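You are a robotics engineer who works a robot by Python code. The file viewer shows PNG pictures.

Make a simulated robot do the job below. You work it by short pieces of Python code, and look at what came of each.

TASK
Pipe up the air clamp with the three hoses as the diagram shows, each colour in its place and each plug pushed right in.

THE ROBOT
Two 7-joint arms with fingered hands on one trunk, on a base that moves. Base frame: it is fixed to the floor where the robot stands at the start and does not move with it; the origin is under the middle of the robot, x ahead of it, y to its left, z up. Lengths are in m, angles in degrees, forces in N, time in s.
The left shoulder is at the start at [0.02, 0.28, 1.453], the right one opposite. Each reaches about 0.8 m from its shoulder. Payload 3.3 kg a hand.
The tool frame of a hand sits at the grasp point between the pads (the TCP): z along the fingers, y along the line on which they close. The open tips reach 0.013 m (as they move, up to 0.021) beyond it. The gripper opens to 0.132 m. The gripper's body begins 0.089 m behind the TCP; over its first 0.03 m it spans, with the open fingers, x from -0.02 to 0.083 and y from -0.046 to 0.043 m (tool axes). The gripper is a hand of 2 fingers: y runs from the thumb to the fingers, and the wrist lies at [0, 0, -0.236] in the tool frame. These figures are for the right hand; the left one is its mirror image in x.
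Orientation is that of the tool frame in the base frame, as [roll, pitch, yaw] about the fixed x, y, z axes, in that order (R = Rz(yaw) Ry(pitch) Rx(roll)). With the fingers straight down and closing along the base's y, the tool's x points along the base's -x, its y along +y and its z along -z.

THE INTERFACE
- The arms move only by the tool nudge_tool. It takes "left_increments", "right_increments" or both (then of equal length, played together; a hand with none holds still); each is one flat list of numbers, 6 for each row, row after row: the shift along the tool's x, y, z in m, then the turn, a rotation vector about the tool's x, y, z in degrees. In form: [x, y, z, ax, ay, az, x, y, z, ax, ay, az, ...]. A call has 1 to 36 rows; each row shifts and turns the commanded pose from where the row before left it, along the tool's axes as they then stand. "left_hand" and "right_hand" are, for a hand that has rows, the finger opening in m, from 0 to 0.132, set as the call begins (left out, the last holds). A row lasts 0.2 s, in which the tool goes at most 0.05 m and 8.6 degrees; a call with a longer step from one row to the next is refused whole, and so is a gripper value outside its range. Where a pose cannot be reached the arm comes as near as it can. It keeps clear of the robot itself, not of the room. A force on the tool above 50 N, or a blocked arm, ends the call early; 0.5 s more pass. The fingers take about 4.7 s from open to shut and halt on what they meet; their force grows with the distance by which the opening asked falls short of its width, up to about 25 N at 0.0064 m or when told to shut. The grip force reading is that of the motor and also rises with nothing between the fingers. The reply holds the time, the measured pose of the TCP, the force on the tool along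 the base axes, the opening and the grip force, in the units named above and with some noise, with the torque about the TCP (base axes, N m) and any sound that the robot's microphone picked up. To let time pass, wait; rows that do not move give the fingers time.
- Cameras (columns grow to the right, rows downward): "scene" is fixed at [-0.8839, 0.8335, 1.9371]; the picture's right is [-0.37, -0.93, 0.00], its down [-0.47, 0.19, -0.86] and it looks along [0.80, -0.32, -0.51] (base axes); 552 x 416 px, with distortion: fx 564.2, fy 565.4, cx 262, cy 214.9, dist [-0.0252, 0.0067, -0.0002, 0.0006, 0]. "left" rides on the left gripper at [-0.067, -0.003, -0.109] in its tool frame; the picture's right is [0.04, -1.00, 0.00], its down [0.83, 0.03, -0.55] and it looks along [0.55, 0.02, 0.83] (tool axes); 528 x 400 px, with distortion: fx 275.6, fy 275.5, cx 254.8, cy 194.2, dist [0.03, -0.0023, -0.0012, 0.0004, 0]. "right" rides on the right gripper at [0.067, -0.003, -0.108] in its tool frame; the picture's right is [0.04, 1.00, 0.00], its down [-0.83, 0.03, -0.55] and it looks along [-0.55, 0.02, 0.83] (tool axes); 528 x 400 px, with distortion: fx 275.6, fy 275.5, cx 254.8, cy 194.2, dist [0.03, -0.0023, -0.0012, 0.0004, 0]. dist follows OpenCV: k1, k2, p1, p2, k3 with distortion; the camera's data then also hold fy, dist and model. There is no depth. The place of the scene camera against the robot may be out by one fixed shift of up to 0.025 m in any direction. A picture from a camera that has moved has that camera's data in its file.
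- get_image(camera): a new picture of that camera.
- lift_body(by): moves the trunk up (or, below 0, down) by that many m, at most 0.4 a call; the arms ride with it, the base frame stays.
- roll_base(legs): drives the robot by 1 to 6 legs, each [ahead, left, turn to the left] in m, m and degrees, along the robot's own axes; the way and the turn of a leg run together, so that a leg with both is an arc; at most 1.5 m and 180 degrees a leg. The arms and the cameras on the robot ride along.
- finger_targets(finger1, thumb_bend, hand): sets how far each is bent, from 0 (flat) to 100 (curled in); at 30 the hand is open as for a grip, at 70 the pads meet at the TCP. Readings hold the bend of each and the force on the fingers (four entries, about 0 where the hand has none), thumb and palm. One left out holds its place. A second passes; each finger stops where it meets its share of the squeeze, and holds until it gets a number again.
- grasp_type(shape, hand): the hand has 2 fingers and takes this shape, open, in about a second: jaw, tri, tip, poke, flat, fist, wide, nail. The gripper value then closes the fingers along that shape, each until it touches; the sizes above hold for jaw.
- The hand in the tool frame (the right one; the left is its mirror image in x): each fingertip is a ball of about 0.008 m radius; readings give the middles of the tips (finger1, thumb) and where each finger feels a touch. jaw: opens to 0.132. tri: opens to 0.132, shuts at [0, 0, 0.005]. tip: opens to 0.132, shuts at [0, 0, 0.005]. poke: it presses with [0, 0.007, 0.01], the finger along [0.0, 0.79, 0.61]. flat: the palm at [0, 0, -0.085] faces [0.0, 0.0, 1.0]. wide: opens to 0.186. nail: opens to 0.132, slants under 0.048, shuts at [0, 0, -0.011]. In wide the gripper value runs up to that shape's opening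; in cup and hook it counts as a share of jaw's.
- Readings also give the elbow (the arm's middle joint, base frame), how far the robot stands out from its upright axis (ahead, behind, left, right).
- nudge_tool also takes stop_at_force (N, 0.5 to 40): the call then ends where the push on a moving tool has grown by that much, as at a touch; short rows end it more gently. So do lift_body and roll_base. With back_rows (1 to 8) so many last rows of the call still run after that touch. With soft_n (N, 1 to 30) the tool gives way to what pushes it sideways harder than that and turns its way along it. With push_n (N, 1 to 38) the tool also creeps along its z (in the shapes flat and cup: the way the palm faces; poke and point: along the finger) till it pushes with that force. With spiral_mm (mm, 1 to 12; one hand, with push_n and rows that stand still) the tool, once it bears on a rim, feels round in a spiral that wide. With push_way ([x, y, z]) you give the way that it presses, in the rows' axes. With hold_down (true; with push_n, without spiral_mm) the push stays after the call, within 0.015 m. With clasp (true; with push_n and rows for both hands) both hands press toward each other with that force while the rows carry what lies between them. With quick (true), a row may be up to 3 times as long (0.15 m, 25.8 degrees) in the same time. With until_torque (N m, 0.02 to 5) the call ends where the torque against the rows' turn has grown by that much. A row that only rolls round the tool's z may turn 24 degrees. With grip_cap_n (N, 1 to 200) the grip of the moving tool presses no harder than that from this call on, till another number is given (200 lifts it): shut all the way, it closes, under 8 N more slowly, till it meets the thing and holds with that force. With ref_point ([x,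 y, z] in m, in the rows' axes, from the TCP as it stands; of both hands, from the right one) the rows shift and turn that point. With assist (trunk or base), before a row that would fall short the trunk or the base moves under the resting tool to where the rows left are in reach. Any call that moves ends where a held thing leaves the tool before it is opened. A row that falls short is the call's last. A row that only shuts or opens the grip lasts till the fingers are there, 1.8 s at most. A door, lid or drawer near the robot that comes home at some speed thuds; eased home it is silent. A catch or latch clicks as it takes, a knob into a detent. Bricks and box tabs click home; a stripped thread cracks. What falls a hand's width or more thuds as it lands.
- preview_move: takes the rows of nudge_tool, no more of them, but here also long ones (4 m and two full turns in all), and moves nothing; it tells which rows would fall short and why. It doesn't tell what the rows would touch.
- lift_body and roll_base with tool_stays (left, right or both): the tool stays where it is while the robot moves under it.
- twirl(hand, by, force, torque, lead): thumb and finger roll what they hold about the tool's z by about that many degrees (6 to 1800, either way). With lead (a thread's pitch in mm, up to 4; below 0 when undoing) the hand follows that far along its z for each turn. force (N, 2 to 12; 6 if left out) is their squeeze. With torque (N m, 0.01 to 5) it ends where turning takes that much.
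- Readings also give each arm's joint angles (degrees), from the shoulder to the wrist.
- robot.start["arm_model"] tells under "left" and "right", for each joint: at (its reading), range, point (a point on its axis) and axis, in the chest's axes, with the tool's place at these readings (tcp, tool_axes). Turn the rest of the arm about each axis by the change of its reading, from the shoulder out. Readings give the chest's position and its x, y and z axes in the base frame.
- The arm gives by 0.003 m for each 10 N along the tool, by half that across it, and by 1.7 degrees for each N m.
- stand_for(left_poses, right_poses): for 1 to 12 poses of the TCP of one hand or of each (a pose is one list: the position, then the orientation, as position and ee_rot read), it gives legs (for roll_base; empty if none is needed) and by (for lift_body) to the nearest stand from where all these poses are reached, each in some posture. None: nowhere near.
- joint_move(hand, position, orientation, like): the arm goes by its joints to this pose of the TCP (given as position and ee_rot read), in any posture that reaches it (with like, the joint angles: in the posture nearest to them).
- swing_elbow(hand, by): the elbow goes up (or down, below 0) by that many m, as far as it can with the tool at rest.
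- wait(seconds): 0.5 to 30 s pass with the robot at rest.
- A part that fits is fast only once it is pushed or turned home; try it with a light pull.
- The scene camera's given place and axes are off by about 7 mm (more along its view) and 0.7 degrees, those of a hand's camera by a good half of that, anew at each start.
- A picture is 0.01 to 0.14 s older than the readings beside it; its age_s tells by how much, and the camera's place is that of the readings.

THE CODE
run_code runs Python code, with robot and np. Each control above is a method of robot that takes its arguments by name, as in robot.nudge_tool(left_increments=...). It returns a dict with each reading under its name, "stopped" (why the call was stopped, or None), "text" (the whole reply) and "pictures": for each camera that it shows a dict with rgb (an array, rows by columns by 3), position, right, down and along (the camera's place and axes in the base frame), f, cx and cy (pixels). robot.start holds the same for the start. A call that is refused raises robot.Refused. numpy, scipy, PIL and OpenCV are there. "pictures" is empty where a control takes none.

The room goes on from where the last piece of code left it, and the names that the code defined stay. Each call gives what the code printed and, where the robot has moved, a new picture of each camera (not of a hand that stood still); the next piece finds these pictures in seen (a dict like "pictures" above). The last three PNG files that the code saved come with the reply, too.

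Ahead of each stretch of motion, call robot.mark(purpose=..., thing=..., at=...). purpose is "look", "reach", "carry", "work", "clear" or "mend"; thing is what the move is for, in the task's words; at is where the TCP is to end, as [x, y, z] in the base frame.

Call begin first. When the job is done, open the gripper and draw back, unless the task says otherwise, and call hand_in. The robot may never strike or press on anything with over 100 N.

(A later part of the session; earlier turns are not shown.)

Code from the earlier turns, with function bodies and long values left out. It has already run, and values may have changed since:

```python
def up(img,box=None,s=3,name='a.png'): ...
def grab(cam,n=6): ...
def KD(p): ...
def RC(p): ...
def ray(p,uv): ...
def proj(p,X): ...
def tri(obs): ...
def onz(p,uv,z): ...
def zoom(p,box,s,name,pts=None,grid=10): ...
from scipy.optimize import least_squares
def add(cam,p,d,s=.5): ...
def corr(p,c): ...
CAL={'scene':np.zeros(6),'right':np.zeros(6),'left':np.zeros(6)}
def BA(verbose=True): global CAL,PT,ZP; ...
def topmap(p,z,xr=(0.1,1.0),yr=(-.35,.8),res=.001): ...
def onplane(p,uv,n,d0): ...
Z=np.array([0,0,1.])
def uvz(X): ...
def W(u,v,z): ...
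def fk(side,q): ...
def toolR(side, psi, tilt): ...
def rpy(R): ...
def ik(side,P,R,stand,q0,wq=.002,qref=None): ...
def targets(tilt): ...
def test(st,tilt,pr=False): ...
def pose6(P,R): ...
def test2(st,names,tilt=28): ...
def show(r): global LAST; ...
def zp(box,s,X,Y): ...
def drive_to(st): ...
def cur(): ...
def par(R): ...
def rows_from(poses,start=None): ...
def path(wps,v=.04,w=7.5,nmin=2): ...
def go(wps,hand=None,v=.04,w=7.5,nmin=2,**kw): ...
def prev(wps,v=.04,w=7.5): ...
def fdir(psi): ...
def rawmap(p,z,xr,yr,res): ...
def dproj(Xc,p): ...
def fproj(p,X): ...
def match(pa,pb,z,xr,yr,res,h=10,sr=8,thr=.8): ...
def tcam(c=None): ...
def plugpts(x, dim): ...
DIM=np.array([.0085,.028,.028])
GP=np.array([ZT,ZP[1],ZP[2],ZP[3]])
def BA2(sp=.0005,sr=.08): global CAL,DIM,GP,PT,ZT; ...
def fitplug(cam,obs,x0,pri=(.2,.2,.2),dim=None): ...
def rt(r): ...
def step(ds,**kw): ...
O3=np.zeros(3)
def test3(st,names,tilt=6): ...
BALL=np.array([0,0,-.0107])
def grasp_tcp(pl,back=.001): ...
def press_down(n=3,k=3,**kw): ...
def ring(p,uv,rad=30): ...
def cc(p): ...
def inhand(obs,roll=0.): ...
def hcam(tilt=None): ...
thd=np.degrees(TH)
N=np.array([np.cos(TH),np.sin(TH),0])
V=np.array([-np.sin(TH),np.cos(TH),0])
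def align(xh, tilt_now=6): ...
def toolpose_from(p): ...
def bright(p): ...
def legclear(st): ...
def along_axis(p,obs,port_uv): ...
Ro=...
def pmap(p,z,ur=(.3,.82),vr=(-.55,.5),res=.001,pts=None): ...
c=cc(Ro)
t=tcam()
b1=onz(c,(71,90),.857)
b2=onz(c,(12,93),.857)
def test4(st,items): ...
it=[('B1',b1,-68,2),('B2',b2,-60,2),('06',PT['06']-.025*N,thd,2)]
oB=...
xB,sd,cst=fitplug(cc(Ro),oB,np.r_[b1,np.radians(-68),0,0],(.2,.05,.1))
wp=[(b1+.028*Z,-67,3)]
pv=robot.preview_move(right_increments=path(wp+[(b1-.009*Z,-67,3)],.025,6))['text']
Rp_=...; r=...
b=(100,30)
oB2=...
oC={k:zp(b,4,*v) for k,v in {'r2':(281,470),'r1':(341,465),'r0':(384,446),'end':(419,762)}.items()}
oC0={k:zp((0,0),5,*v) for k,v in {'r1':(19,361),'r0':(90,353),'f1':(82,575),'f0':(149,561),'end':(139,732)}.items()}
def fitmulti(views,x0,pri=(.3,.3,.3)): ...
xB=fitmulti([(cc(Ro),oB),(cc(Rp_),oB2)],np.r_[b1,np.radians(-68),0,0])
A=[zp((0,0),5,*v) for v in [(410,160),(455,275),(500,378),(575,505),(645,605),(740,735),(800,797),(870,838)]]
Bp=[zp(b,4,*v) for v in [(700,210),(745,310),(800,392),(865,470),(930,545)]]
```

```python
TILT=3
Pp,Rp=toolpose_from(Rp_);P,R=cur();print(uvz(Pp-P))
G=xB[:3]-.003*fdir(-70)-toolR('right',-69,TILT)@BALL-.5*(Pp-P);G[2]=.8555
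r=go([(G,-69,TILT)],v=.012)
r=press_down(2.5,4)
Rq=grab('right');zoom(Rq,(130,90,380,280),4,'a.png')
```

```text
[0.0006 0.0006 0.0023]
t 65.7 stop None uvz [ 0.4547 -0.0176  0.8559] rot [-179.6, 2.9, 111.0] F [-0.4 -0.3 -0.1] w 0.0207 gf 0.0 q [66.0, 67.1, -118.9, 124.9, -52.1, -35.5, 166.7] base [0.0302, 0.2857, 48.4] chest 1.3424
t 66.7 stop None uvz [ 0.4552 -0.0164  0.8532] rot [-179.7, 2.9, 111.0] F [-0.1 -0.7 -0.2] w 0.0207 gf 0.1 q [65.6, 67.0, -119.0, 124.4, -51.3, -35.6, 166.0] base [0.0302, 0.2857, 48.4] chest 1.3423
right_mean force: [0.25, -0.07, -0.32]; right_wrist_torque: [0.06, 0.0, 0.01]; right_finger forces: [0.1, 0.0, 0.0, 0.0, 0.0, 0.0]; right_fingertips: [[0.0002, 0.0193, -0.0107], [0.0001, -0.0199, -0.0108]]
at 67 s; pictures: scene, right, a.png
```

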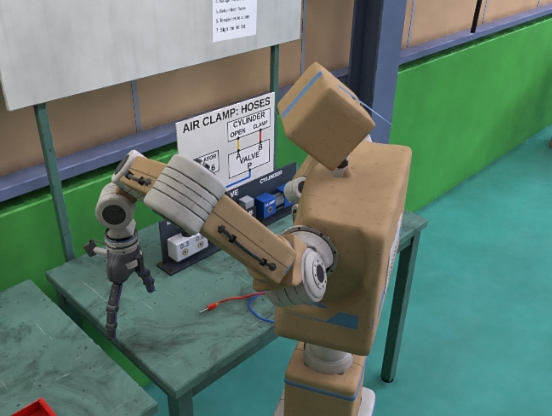

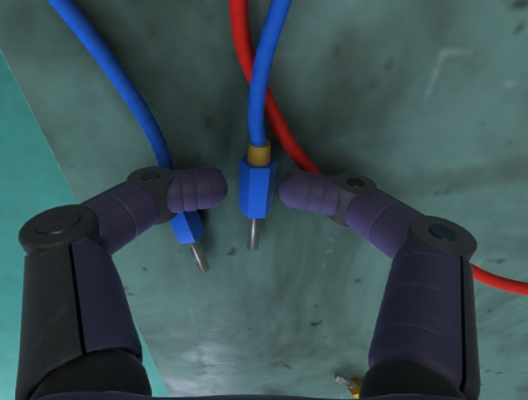

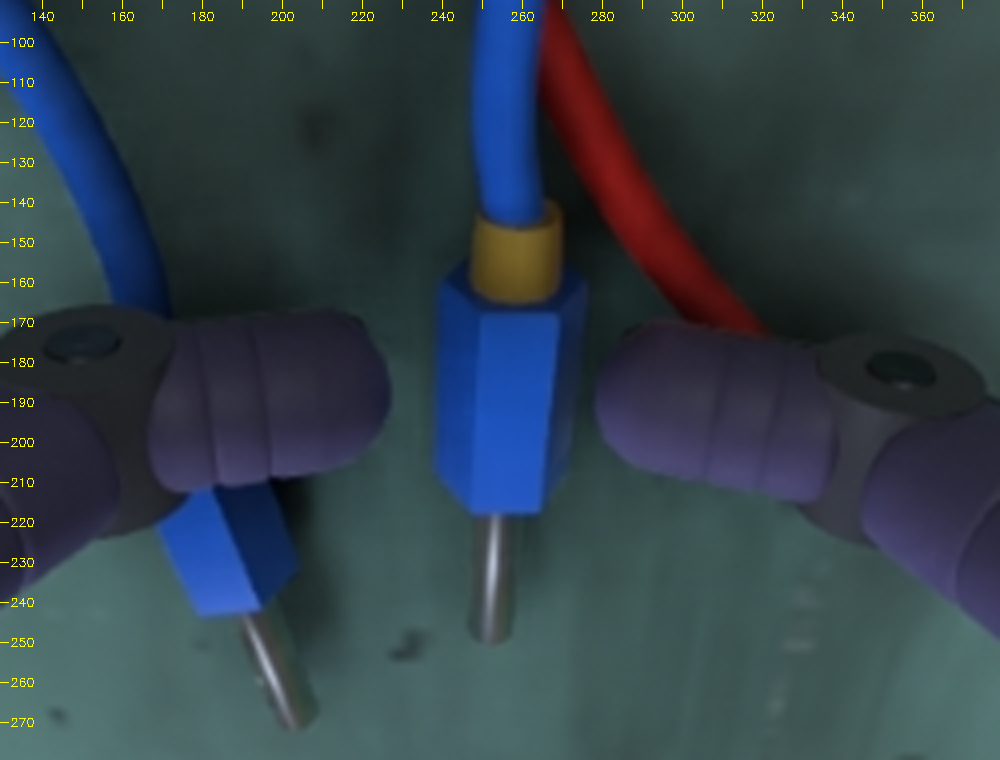

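```python
r=step([.0015*N-.001*Z,-.0015*Z,-.0015*Z,-.001*Z,-.001*Z],stop_at_force=2)
r=press_down(2.5,5,right_hand=0.,grip_cap_n=8)
Rq=grab('right');zoom(bright(Rq),(170,110,340,270),5,'a.png')
```

```text
t 67.9 stop stopped in row 3 (right hand): the force on the tool changed by as much as was asked; the commanded pose now lies on the row's line, as far along as the tool got uvz [ 0.4564 -0.0169  0.852 ] rot [-179.6, 2.9, 111.0] F [ 0.2 -0.7  0.7] w 0.0207 gf 0.0 q [65.5, 66.9, -118.9, 123.9, -51.1, -35.2, 165.6] base [0.0302, 0.2857, 48.4] chest 1.3423
right_wrist_torque: [-0.04, 0.0, -0.04]; right_finger forces: [0.0, 0.1, 0.0, 0.0, 0.5, 0.0]; right_fingertips: [[0.0002, 0.0193, -0.0107], [0.0001, -0.0199, -0.0108]]; right_touch: [-, [-0.0016, -0.0404, -0.008]]; stopped in row 3 (right hand): the force on the tool changed by as much as was asked; the commanded pose now lies on the row's line, as far along as the tool got
t 70.5 stop None uvz [ 0.458  -0.0167  0.8524] rot [-179.6, 2.9, 111.0] F [ 1.1 -0.6  1.7] w 0.0087 gf 7.4 q [65.2, 66.8, -118.8, 123.6, -50.8, -35.3, 165.4] base [0.0302, 0.2857, 48.4] chest 1.3424
right_mean force: [0.49, -0.01, 3.03]; right_wrist_torque: [0.0, 0.04, -0.01]; right_finger forces: [7.7, 0.0, 0.0, 0.0, 8.1, 0.0]; right_fingertips: [[-0.0001, 0.0127, -0.011], [0.0004, -0.0146, -0.0121]]; right_touch: [[-0.0014, 0.0054, -0.0059], [-0.0019, -0.008, -0.0073]]
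at 70 s; pictures: scene, right, a.png
```

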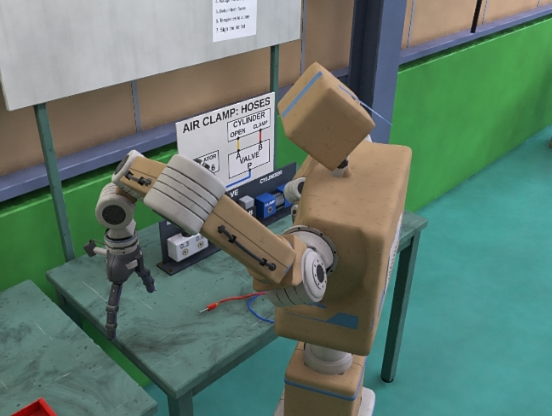

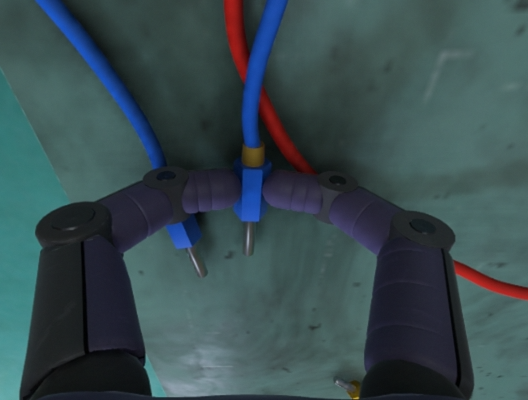

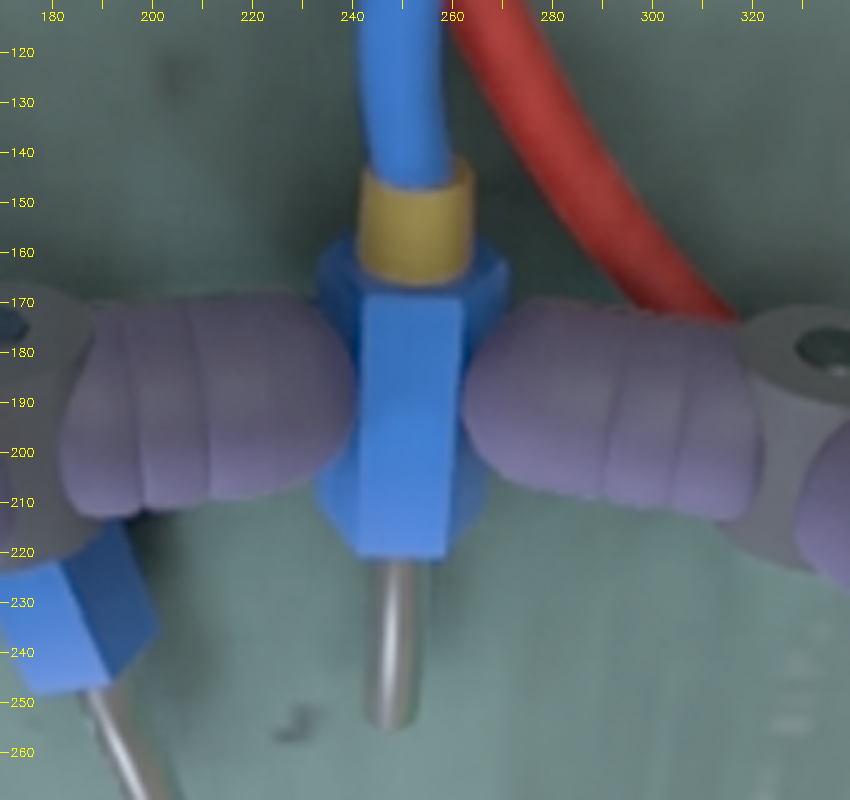

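```python
robot.mark(purpose='carry',thing='blue hose plug',at=[float(a) for a in PT['06']-.055*N-.007*Z])
P,R=cur()
r=go([(P+.014*Z,-69,TILT),(P+.04*Z+.012*N,-62,TILT)],v=.008);rt(r)
Rr=grab('right');zoom(bright(Rr),(170,110,340,270),5,'a.png')
```

```text
t 72.3 stop None uvz [ 0.4684 -0.0171  0.8919] rot [179.5, 2.8, 117.7] F [0.3 0.2 0.2] w 0.0087 gf 8.0 q [71.9, 70.6, -116.3, 130.6, -60.7, -33.1, 164.6] base [0.0302, 0.2857, 48.4] chest 1.3424
right_wrist_torque: [-0.01, 0.01, -0.03]; right_finger forces: [6.8, 0.1, 0.1, 0.0, 6.2, 0.1]; right_fingertips: [[-0.001, 0.0109, -0.0115], [0.0004, -0.0138, -0.011]]; right_touch: [[-0.0004, 0.006, -0.006], [-0.0009, -0.0079, -0.0068]]
at 72 s; pictures: scene, right, a.png
```

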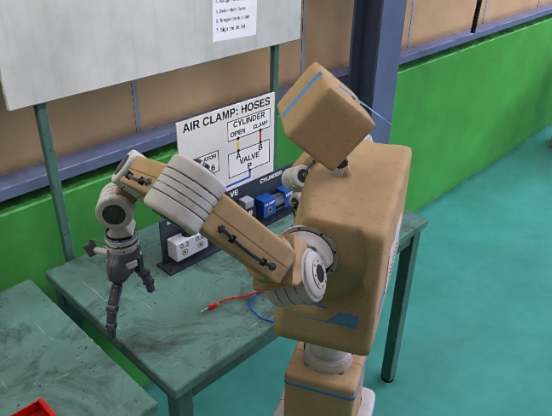

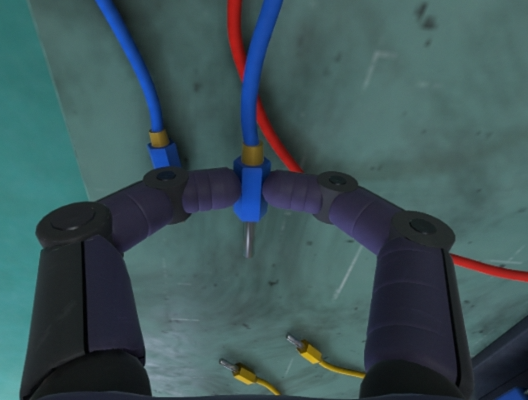

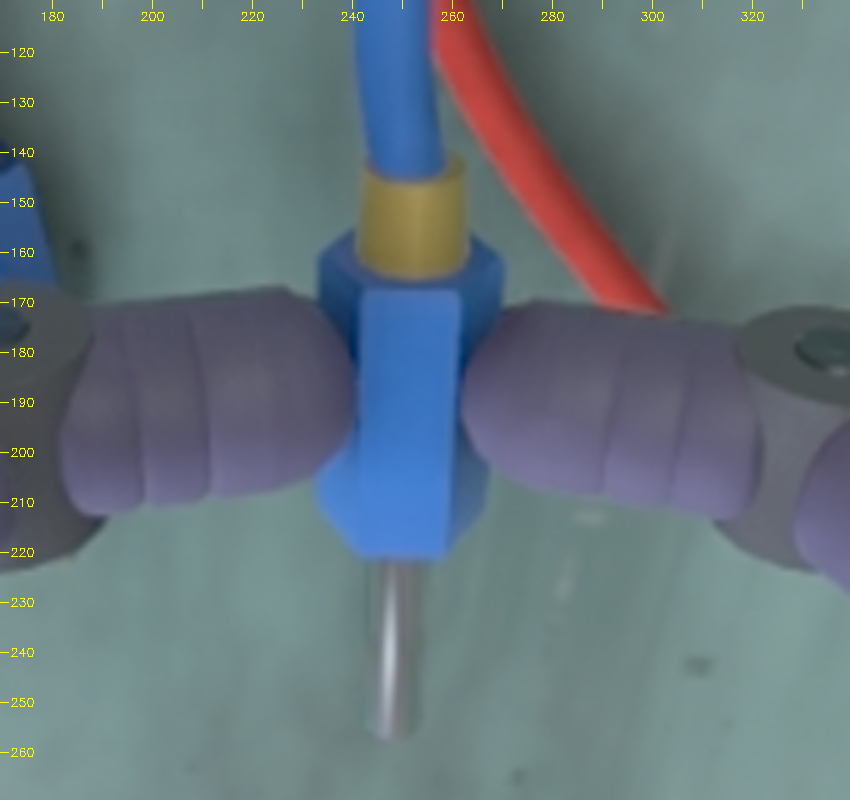

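```python
b=(170,110)
orr={k:zp(b,5,*v) for k,v in {'r2':(362,290),'r1':(461,293),'f2':(358,556),'f1':(446,559),'r3':(319,256),'r0':(505,263),'f3':(316,500),'f0':(488,505),'end':(393,725)}.items()}
xh,sd,c_=inhand(orr);print(xh[:3],np.degrees(xh[3:]),c_)
tipT,ps,tl=align(xh,TILT);print(tipT,ps,tl);tl=max(tl,1.)
tgt=PT['06']-.014*N-toolR('right',ps,tl)@tipT
wp=[(W(.55,.015,.925),-35,3),(W(.64,.11,.925),5,2),(tgt,ps,tl)]
pv=robot.preview_move(right_increments=path(wp+[(tgt+.04*N,ps,tl)],.03,7))['text'];print(pv)
if 'every row' in pv:
    r=go(wp,v=.03,w=7,hand=0.,grip_cap_n=16);rt(r)
    Rs=grab('right');Pp,Rp=toolpose_from(Rs);print(uvz(Pp+Rp@tipT),uvz(PT['06']))
    zoom(Rs,(210,145,295,295),7,'a.png',fproj(cc(Rs),[PT['06'],Pp+Rp@tipT]))
```

```text
[ 0.0026 -0.0016  0.0045] [-0.4221  2.1097  0.0107] 13.273294488868347
[-0.046  -0.0019 -0.0037] 23.185225585328446 0.8903407123419789
every row is in reach
right fingertips at the last pose, as now bent (base frame): [[0.607, 0.452, 0.918], [0.617, 0.429, 0.918]]
t 76.4 stop None uvz [0.6961 0.1702 0.9088] rot [-179.9, 1.0, -156.8] F [-0.3 -0.8 -0.2] w 0.0075 gf 16.6 q [84.9, 26.8, -116.4, 63.4, -61.2, 7.0, 65.3] base [0.0302, 0.2857, 48.4] chest 1.3426
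right_wrist_torque: [0.03, -0.02, -0.02]; right_finger forces: [13.9, 0.1, 0.1, 0.0, 13.5, 0.0]; right_fingertips: [[-0.001, 0.0109, -0.0115], [0.0, -0.0127, -0.0111]]; right_touch: [[0.0006, 0.006, -0.0056], [-0.0008, -0.0087, -0.0062]]
[0.7437 0.1687 0.9139] [0.7563 0.1684 0.9127]
at 76 s; pictures: scene, right, a.png
```

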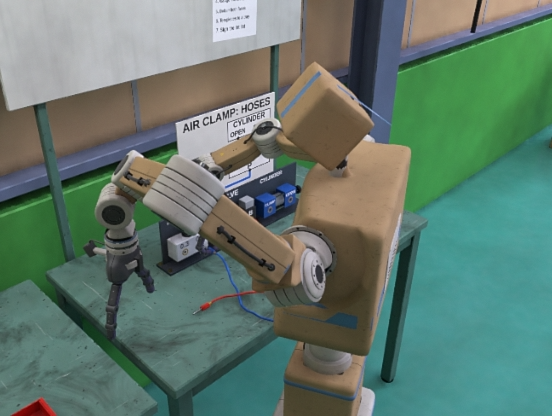

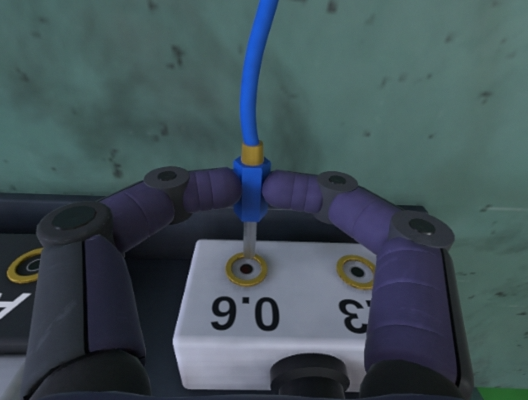

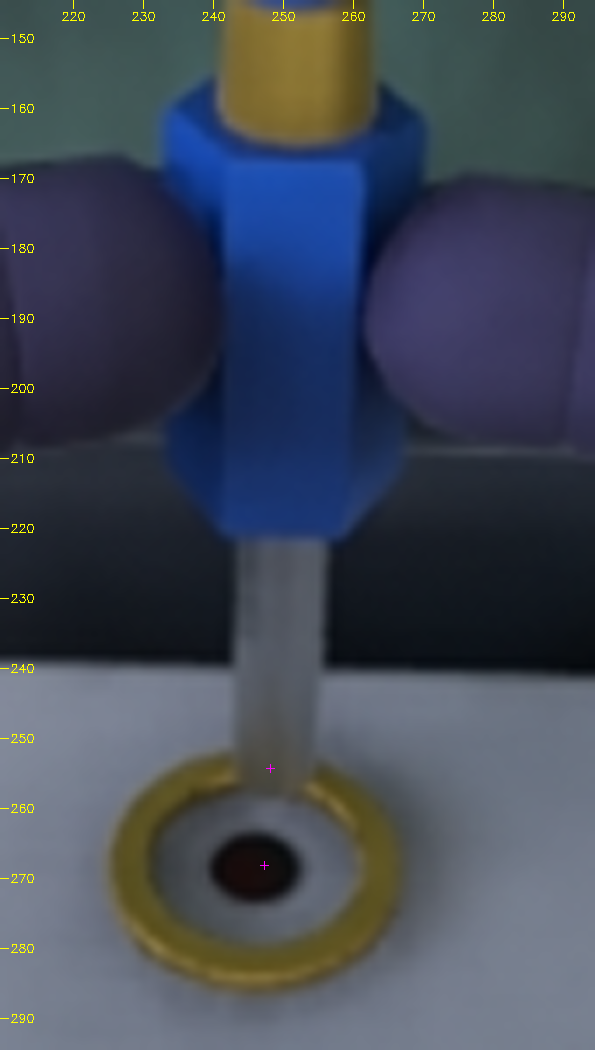

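```python
b=(210,145)
os_={k:zp(b,7,*v) for k,v in {'r2':(225,157),'r1':(364,162),'f2':(221,536),'f1':(343,540),'r3':(163,112),'r0':(429,122),'f3':(163,458),'f0':(404,466),'end':(275,777)}.items()}
def aim(p,obs,port_uv,roll=0.):
    xh,sd,c_=inhand(obs,roll);tipT=toolR('right',0,TILT).T@plugpts(xh,DIM)['end'];Pp,Rp=toolpose_from(p)
    ax=Rp@toolR('right',0,TILT).T@(plugpts(xh,DIM)['end']-xh[:3]);ax=uvz(ax/np.linalg.norm(ax))
    C=onplane(cc(p),port_uv,N,GP[3]);d=uvz(C-(Pp+Rp@tipT));print('in hand',xh[:3],np.degrees(xh[3:]),round(c_,1),'axis',ax,'port',uvz(C),'d',d);return d
def enter(d,depth=.009):
    lat=d[1]*V+d[2]*Z;n=int(round((d[0]+depth-.004)/.004))
    return step([lat*.7+.0015*N,lat*.3+.0025*N]+[(d[0]+depth-.004)/n*N]*n,stop_at_force=6,right_hand=0.,grip_cap_n=25)
d=aim(Rs,os_,(246.0,268.4))
robot.mark(purpose='work',thing='blue hose plug',at=[float(a) for a in tgt+.0435*N])
if abs(d[1])<.004 and abs(d[2])<.004:
    r=enter(d);Rt=grab('right');zoom(Rt,(200,135,305,285),5,'b.png')
    if r['stopped'] is None:
        r=step([.003*N]*10,stop_at_force=28)
        Ru=grab('right');zoom(bright(Ru),(200,115,305,265),6,'a.png')
```

```text
in hand [ 0.0021 -0.0016  0.0053] [-0.1115  2.6878  0.7032] 13.0 axis [0.9998 0.0046 0.0186] port [0.7562 0.1677 0.913 ] d [ 0.013  -0.0012 -0.0021]
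t 78.0 stop None uvz [0.7177 0.1691 0.9053] rot [-179.9, 1.0, -156.8] F [-2.2 -1.2 -1. ] w 0.0062 gf 24.7 q [83.7, 22.6, -118.7, 51.7, -60.4, 12.8, 59.8] base [0.0302, 0.2857, 48.4] chest 1.3426
right_wrist_torque: [0.04, -0.08, -0.01]; right_finger forces: [22.2, 0.1, 0.0, 0.0, 23.3, 0.0]; right_fingertips: [[-0.0003, 0.0119, -0.0116], [0.0, -0.0127, -0.0111]]; right_touch: [[0.002, 0.0059, -0.0055], [-0.0002, -0.0069, -0.005]]
t 80.5 stop None uvz [0.7427 0.1695 0.9049] rot [-179.9, 0.7, -157.0] F [-19.5  -4.7   7. ] w 0.0073 gf 24.6 q [80.7, 12.3, -128.9, 28.3, -58.5, 29.0, 53.5] base [0.0302, 0.2857, 48.4] chest 1.342
right_wrist_torque: [0.08, -0.14, -0.08]; right_finger forces: [25.3, 0.0, 0.0, 0.0, 30.4, 0.0]; right_fingertips: [[0.0002, 0.0109, -0.0112], [-0.0001, -0.0129, -0.0122]]; right_touch: [[0.0004, 0.0061, -0.0064], [-0.0013, -0.0082, -0.0063]]
at 81 s; pictures: scene, right, b.png, a.png
```

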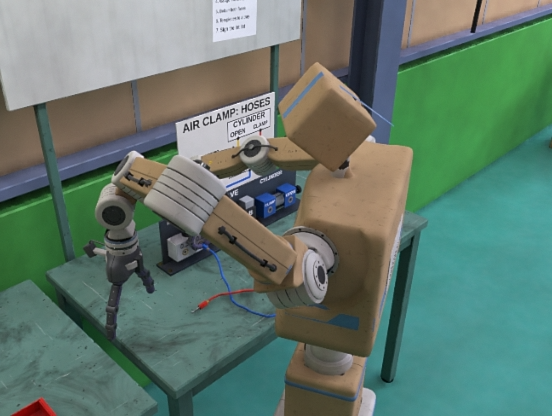

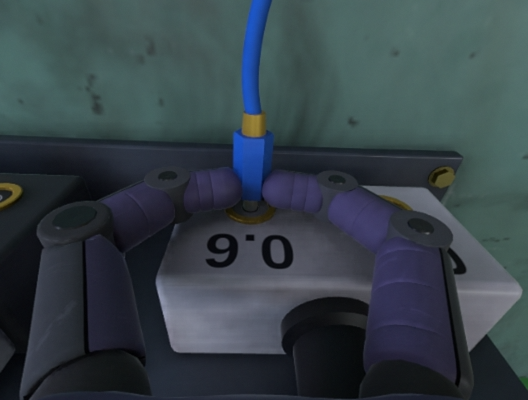

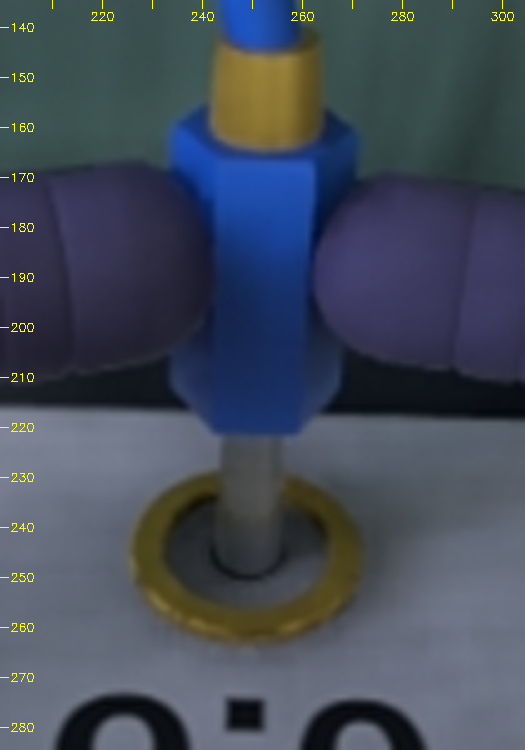

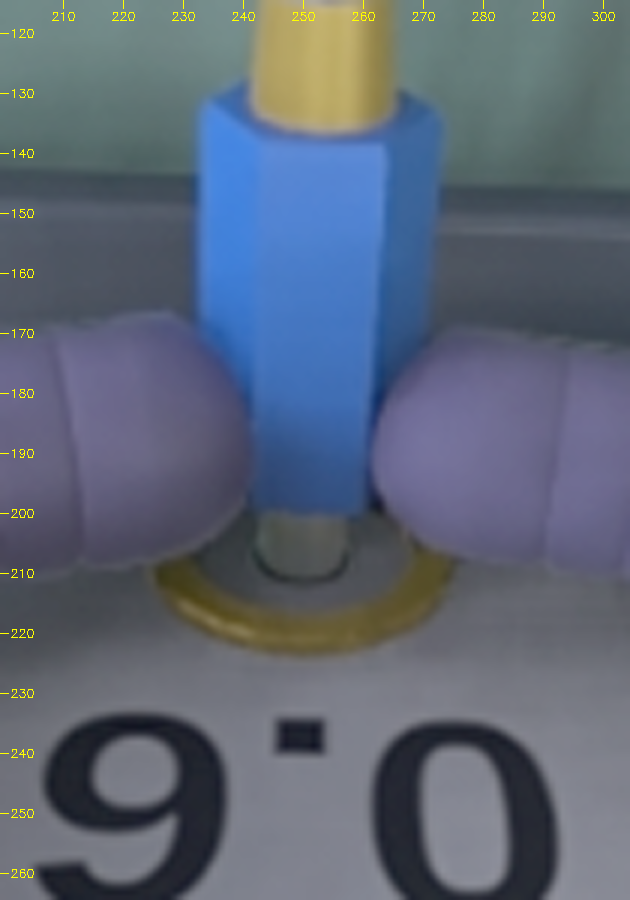

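```python
b=(200,115)
ou={k:zp(b,6,*v) for k,v in {'r2':(259,140),'r1':(386,146),'f2':(254,511),'f1':(367,515),'r3':(199,103),'r0':(444,113)}.items()}
y,C,e=along_axis(Ru,ou,zp(b,6,302,548));print('gap',y,uvz(C),e)
Pp,Rp=toolpose_from(Rt);cmd=uvz(Pp+Rp@BALL)+[.030+.001,0,0];want=np.array([GP[3]-y[0]-DIM[1]-.0065,.1677+.001,.9135]);dd=want-cmd;print(cmd,want,dd)
D=W(dd[0]+.009,dd[1],dd[2])
r=step([-.004*N,-.003*N,-.002*N,.35*D,.45*D,.2*D],right_hand=.02)
Rv=grab('right');Pp,Rp=toolpose_from(Rv);print('ball',uvz(Pp+Rp@BALL));zoom(bright(Rv),(190,135,315,280),5,'a.png',fproj(cc(Rv),[PT['06']]))
```

```text
gap [ 0.0087 -0.0087  0.0002] [0.7562 0.1687 0.9119] 0.5691558446898144
[0.7499 0.17   0.9161] [0.7138 0.1687 0.9135] [-0.0361 -0.0013 -0.0026]
t 82.0 stop None uvz [0.7114 0.1702 0.9015] rot [180.0, 1.2, -156.8] F [ 0.4 -0.1  0.2] w 0.0212 gf 0.0 q [82.8, 24.0, -115.9, 54.2, -61.4, 9.6, 60.0] base [0.0302, 0.2857, 48.4] chest 1.3422
right_wrist_torque: [-0.01, -0.04, 0.03]; right_finger forces: [0.1, 0.0, 0.0, 0.1, 0.0, 0.0]; right_fingertips: [[-0.0002, 0.0184, -0.0102], [0.0002, -0.0191, -0.0119]]
ball [0.7142 0.1706 0.9129]
at 82 s; pictures: scene, right, a.png
```

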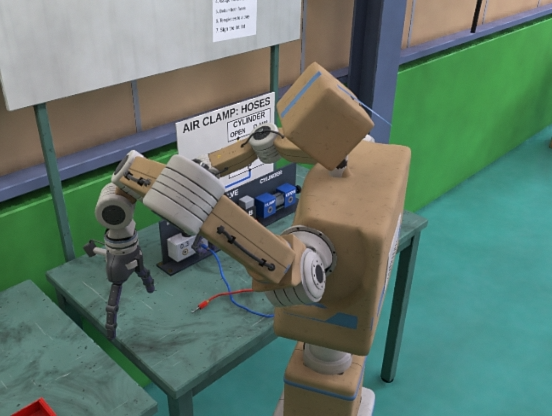

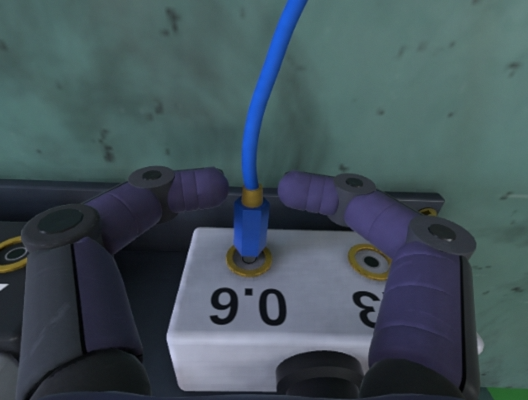

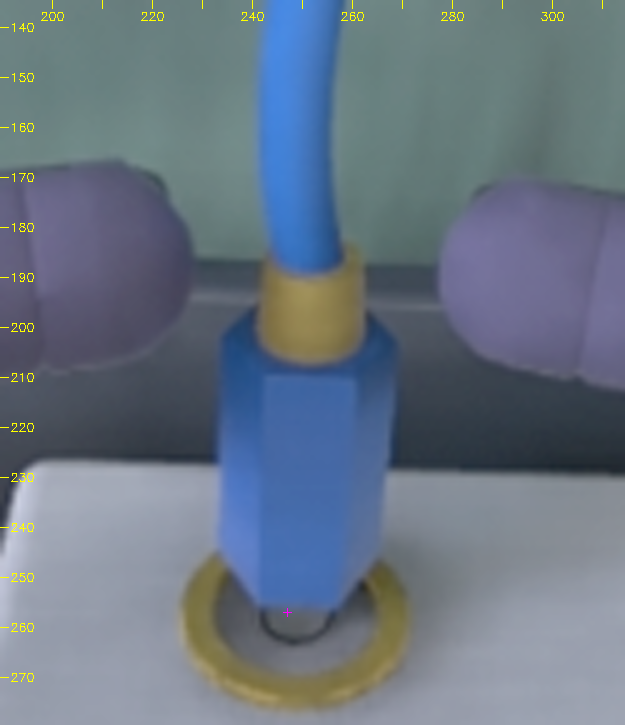

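```python
r=step([-.0004*V+.0003*Z,O3,O3,O3]+[.0025*N]*8,right_hand=0.,grip_cap_n=25,stop_at_force=32)
Rw=grab('right');zoom(bright(Rw),(190,135,315,280),5,'a.png')
```

```text
t 85.8 stop None uvz [0.7228 0.1693 0.9008] rot [-179.8, 0.7, -156.4] F [-25.8  -2.7   3.8] w 0.0029 gf 25.6 q [81.6, 19.1, -119.0, 42.3, -61.2, 16.4, 55.0] base [0.0301, 0.2857, 48.4] chest 1.3419
right_wrist_torque: [0.11, -0.26, -0.04]; right_finger forces: [17.2, 0.1, 0.0, 0.1, 19.1, 0.0]; right_fingertips: [[-0.0003, 0.0091, -0.0116], [0.0001, -0.0109, -0.0125]]; right_touch: [[0.0, 0.0043, -0.0107], [-0.0012, -0.0053, -0.0112]]; heard: snap
at 86 s; pictures: scene, right, a.png
```

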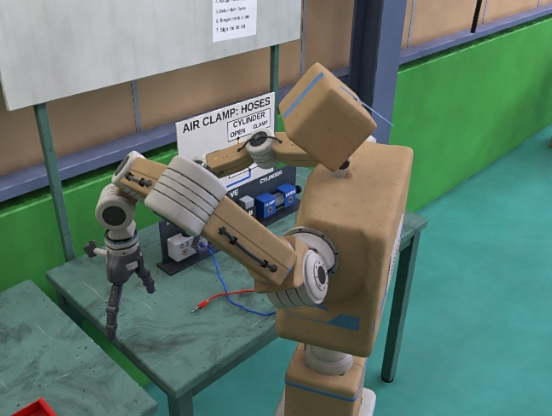

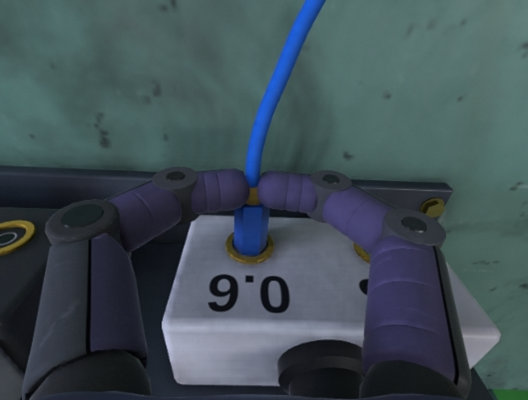

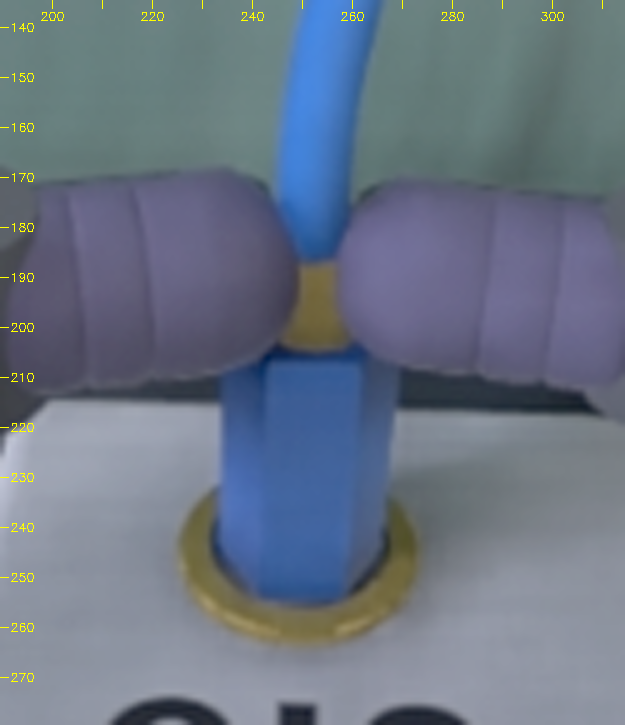

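```python
def pull():
    F=-uvz(np.array(LAST['right_ft_force']))[0];D=(F+5)*.00049
    r=step([-.4*D*N,-.4*D*N,-.2*D*N,O3,O3]);Fm=uvz(np.array(r['right_mean force']));print('pull',Fm);return Fm[0]
Fp=pull();Rx=grab('right');zoom(bright(Rx),(190,135,315,280),4,'b.png')
S2=grab('scene');zoom(S2,(170,230,300,335),8,'a.png')
```

```text
t 87.1 stop None uvz [0.7184 0.1689 0.9025] rot [-179.8, 1.2, -156.6] F [3.6 0.5 0.3] w 0.0028 gf 24.9 q [82.4, 23.0, -116.1, 51.0, -61.6, 10.8, 58.0] base [0.0302, 0.2858, 48.4] chest 1.3431
right_mean force: [3.18, 2.57, 1.59]; right_wrist_torque: [-0.03, 0.03, 0.05]; right_finger forces: [11.7, 0.0, 0.1, 0.0, 7.7, 0.0]; right_fingertips: [[-0.0003, 0.0091, -0.0116], [-0.0001, -0.0095, -0.0124]]; right_touch: [[-0.0008, 0.0036, -0.0115], [-0.002, -0.0034, -0.0108]]
pull [3.9267 1.1394 1.59  ]
at 87 s; pictures: scene, right, b.png, a.png
```

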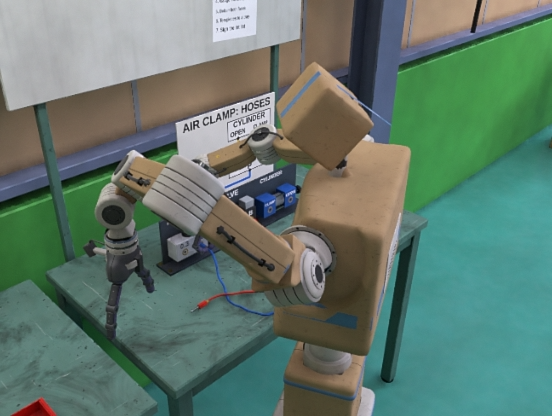

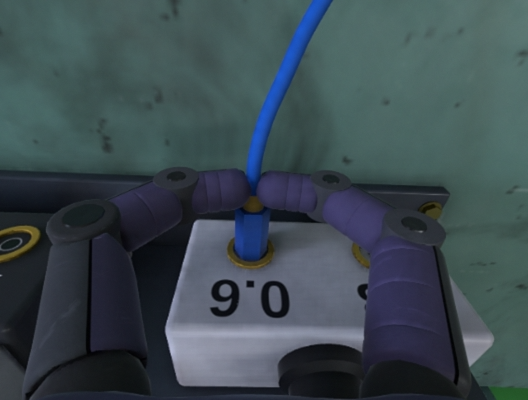

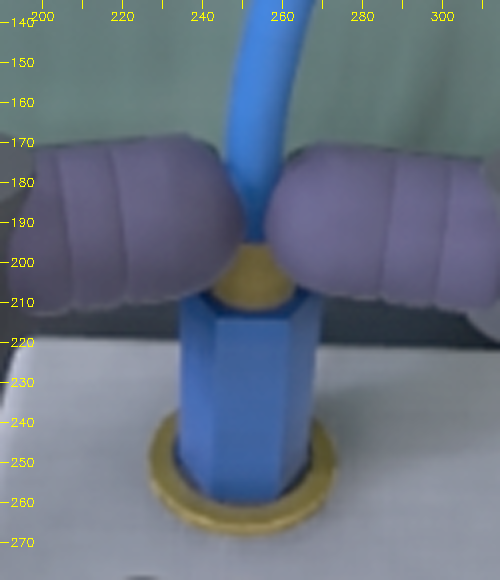

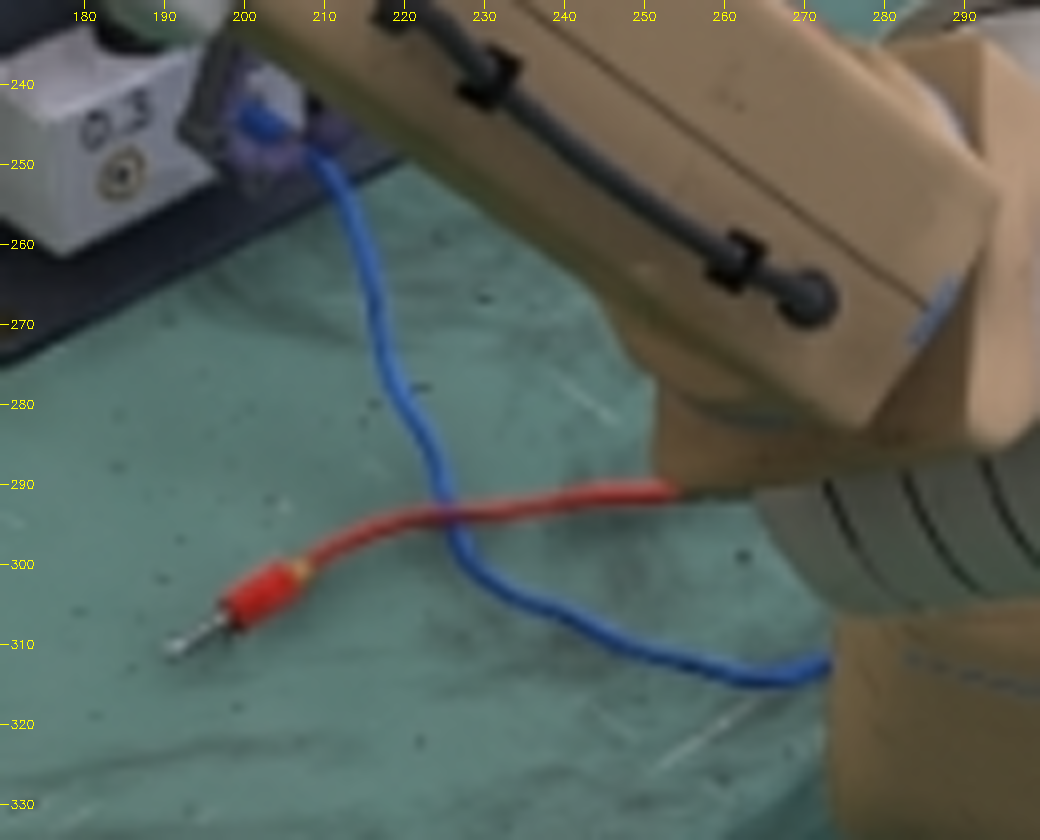

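```python
Sc=corr(S2,CAL['scene']);b=(170,230)
for z in [.857,.87]:
    A=onz(Sc,zp(b,8,260,596),z);Tt=onz(Sc,zp(b,8,168,655),z);d=Tt-A;print(uvz(A),np.degrees(np.arctan2(d[1],d[0])),np.linalg.norm(d))
A=onz(Sc,zp(b,8,260,596),.862);psi=float(np.degrees(np.arctan2(d[1],d[0])))
P,R=cur();H=A-.019*fdir(psi);H[2]=.895
robot.mark(purpose='clear',thing='blue hose plug',at=[float(a) for a in P+.03*Z])
r=step([.001*N,O3,O3,.004*Z,.012*Z-.003*N,.015*Z-.006*N],right_hand=.026)
Ry=grab('right');zoom(bright(Ry),(190,115,315,260),4,'b.png')
robot.mark(purpose='reach',thing='second red hose plug',at=[float(a) for a in A-.019*fdir(psi)-.012*Z])
wp=[(W(.64,.24,.95),60,3),(H,psi,3)]
pv=robot.preview_move(right_increments=path(wp+[(H-.048*Z,psi,3)],.03,7.5))['text'];print(pv)
if 'every row' in pv: r=go(wp,v=.03);Rz=grab('right');zoom(Rz,(150,60,370,260),5,'a.png')
```

```text
[0.5654 0.3225 0.857 ] 115.7595075140738 0.04572923336547827
[0.5525 0.3322 0.87  ] 115.7595075140737 0.04517782389023783
t 89.5 stop None uvz [0.7092 0.1674 0.9332] rot [-179.9, 1.2, -156.6] F [-0.2 -0.1  0.1] w 0.0273 gf 0.2 q [86.5, 27.2, -113.0, 60.9, -65.9, 7.6, 61.6] base [0.0302, 0.2857, 48.4] chest 1.3434
right_wrist_torque: [0.01, -0.01, 0.0]; right_finger forces: [0.0, 0.0, 0.0, 0.0, 0.0, 0.0]; right_fingertips: [[0.0005, 0.021, -0.0106], [-0.0002, -0.0223, -0.0111]]
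every row is in reach
right fingertips at the last pose, as now bent (base frame): [[0.379, 0.491, 0.858], [0.418, 0.51, 0.858]]
t 93.5 stop None uvz [0.5605 0.3072 0.8932] rot [179.9, 2.8, -64.2] F [-0.8 -0.  -0.6] w 0.0273 gf 0.0 q [86.5, 8.1, -122.5, 79.1, -54.0, 1.9, 5.9] base [0.0302, 0.2857, 48.4] chest 1.3439
at 94 s; pictures: scene, right, b.png, a.png
```

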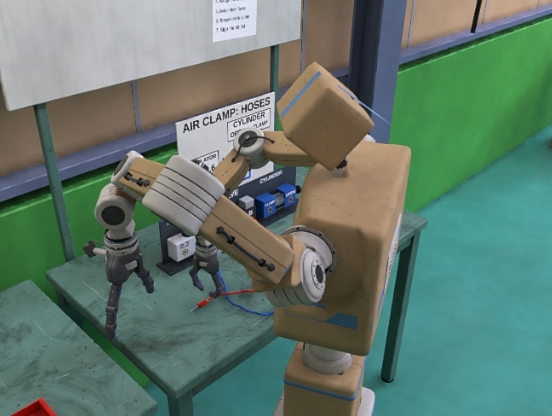

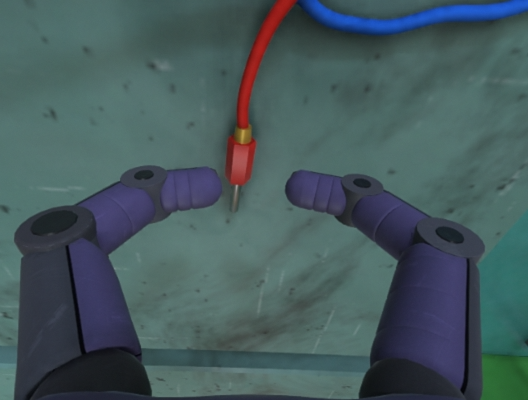

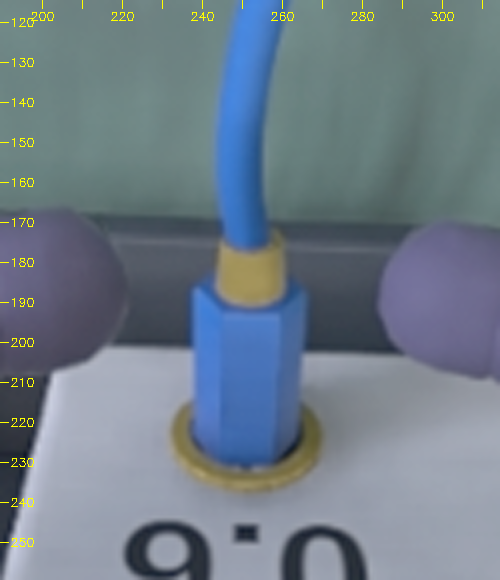

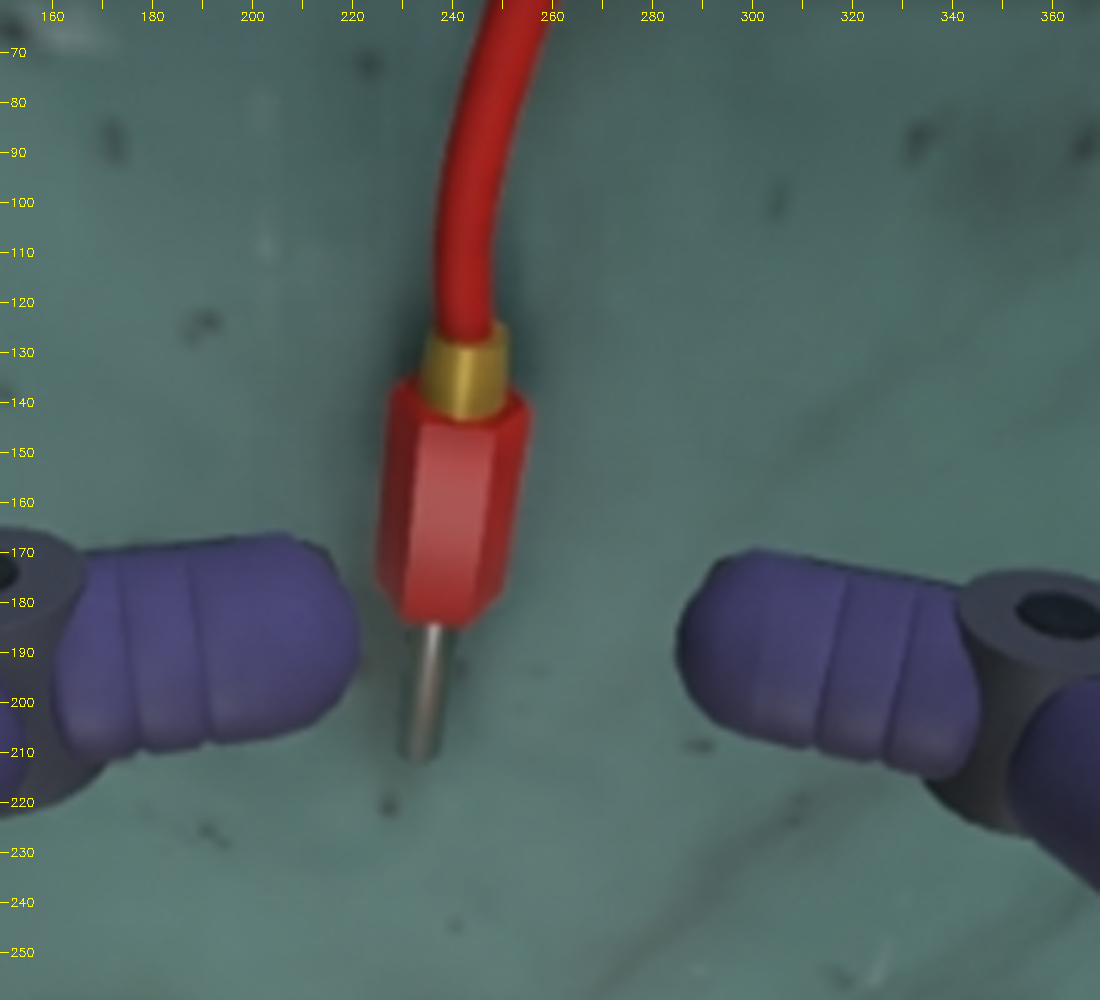

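```python
b=(150,60)
oz={k:zp(b,5,*v) for k,v in {'r2':(421,422),'r1':(496,430),'f2':(402,620),'f1':(469,626),'r3':(391,391),'r0':(533,409),'f3':(374,582),'f0':(501,595),'end':(417,750)}.items()}
def ontable(p,obs,psi):
    c=cc(p);x0=np.r_[onz(c,np.mean(list(obs.values()),0),.857),np.radians(psi),0,0];fitmulti([(c,obs)],x0)
    def f(x):
        Q=plugpts(x,DIM);return np.r_[((fproj(c,np.array([Q[k] for k in obs]))-np.array(list(obs.values())))/.6).ravel(),(x[2]-.8574)/.0006,x[4]/.02,x[5]/.2]
    x=least_squares(f,x0,x_scale=[.001]*3+[.01]*3).x;print('on table',uvz(x[:3]),np.degrees(x[3:]));return x
x=ontable(Rz,oz,psi)
TILT=4
def to_collar(p,x,z=.8505,back=.0196,psi=None,hand=.022):
    Pp,Rp=toolpose_from(p);P,R=cur();ps=np.degrees(x[3]);psi=ps if psi is None else psi;print('off',uvz(Pp-P))
    G=x[:3]-back*fdir(ps)-toolR('right',psi,TILT)@(BALL+[0,-.0008,0])-.7*(Pp-P);G[2]=z
    return go([(G+.012*Z,psi,TILT),(G,psi,TILT)],v=.014,hand=hand)
r=to_collar(Rz,x)
RA=grab('right');zoom(bright(RA),(170,130,340,300),5,'a.png');zoom(bright(Ry),(225,195,275,245),14,'b.png')
```

```text
[0.568  0.3207 0.8563] [109.6094  -4.7431  -0.2963] 4.0
on table [0.568  0.3204 0.8569] [109.5986  -4.0088  -0.2969]
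off [-0.0004  0.0011  0.0012]
t 94.9 stop None uvz [0.5666 0.3021 0.8515] rot [-179.9, 4.1, -70.4] F [-0.8 -0.  -0.2] w 0.0209 gf 0.0 q [80.8, 7.9, -125.2, 72.7, -48.4, 0.5, 7.3] base [0.0302, 0.2857, 48.4] chest 1.3433
at 95 s; pictures: scene, right, a.png, b.png
```

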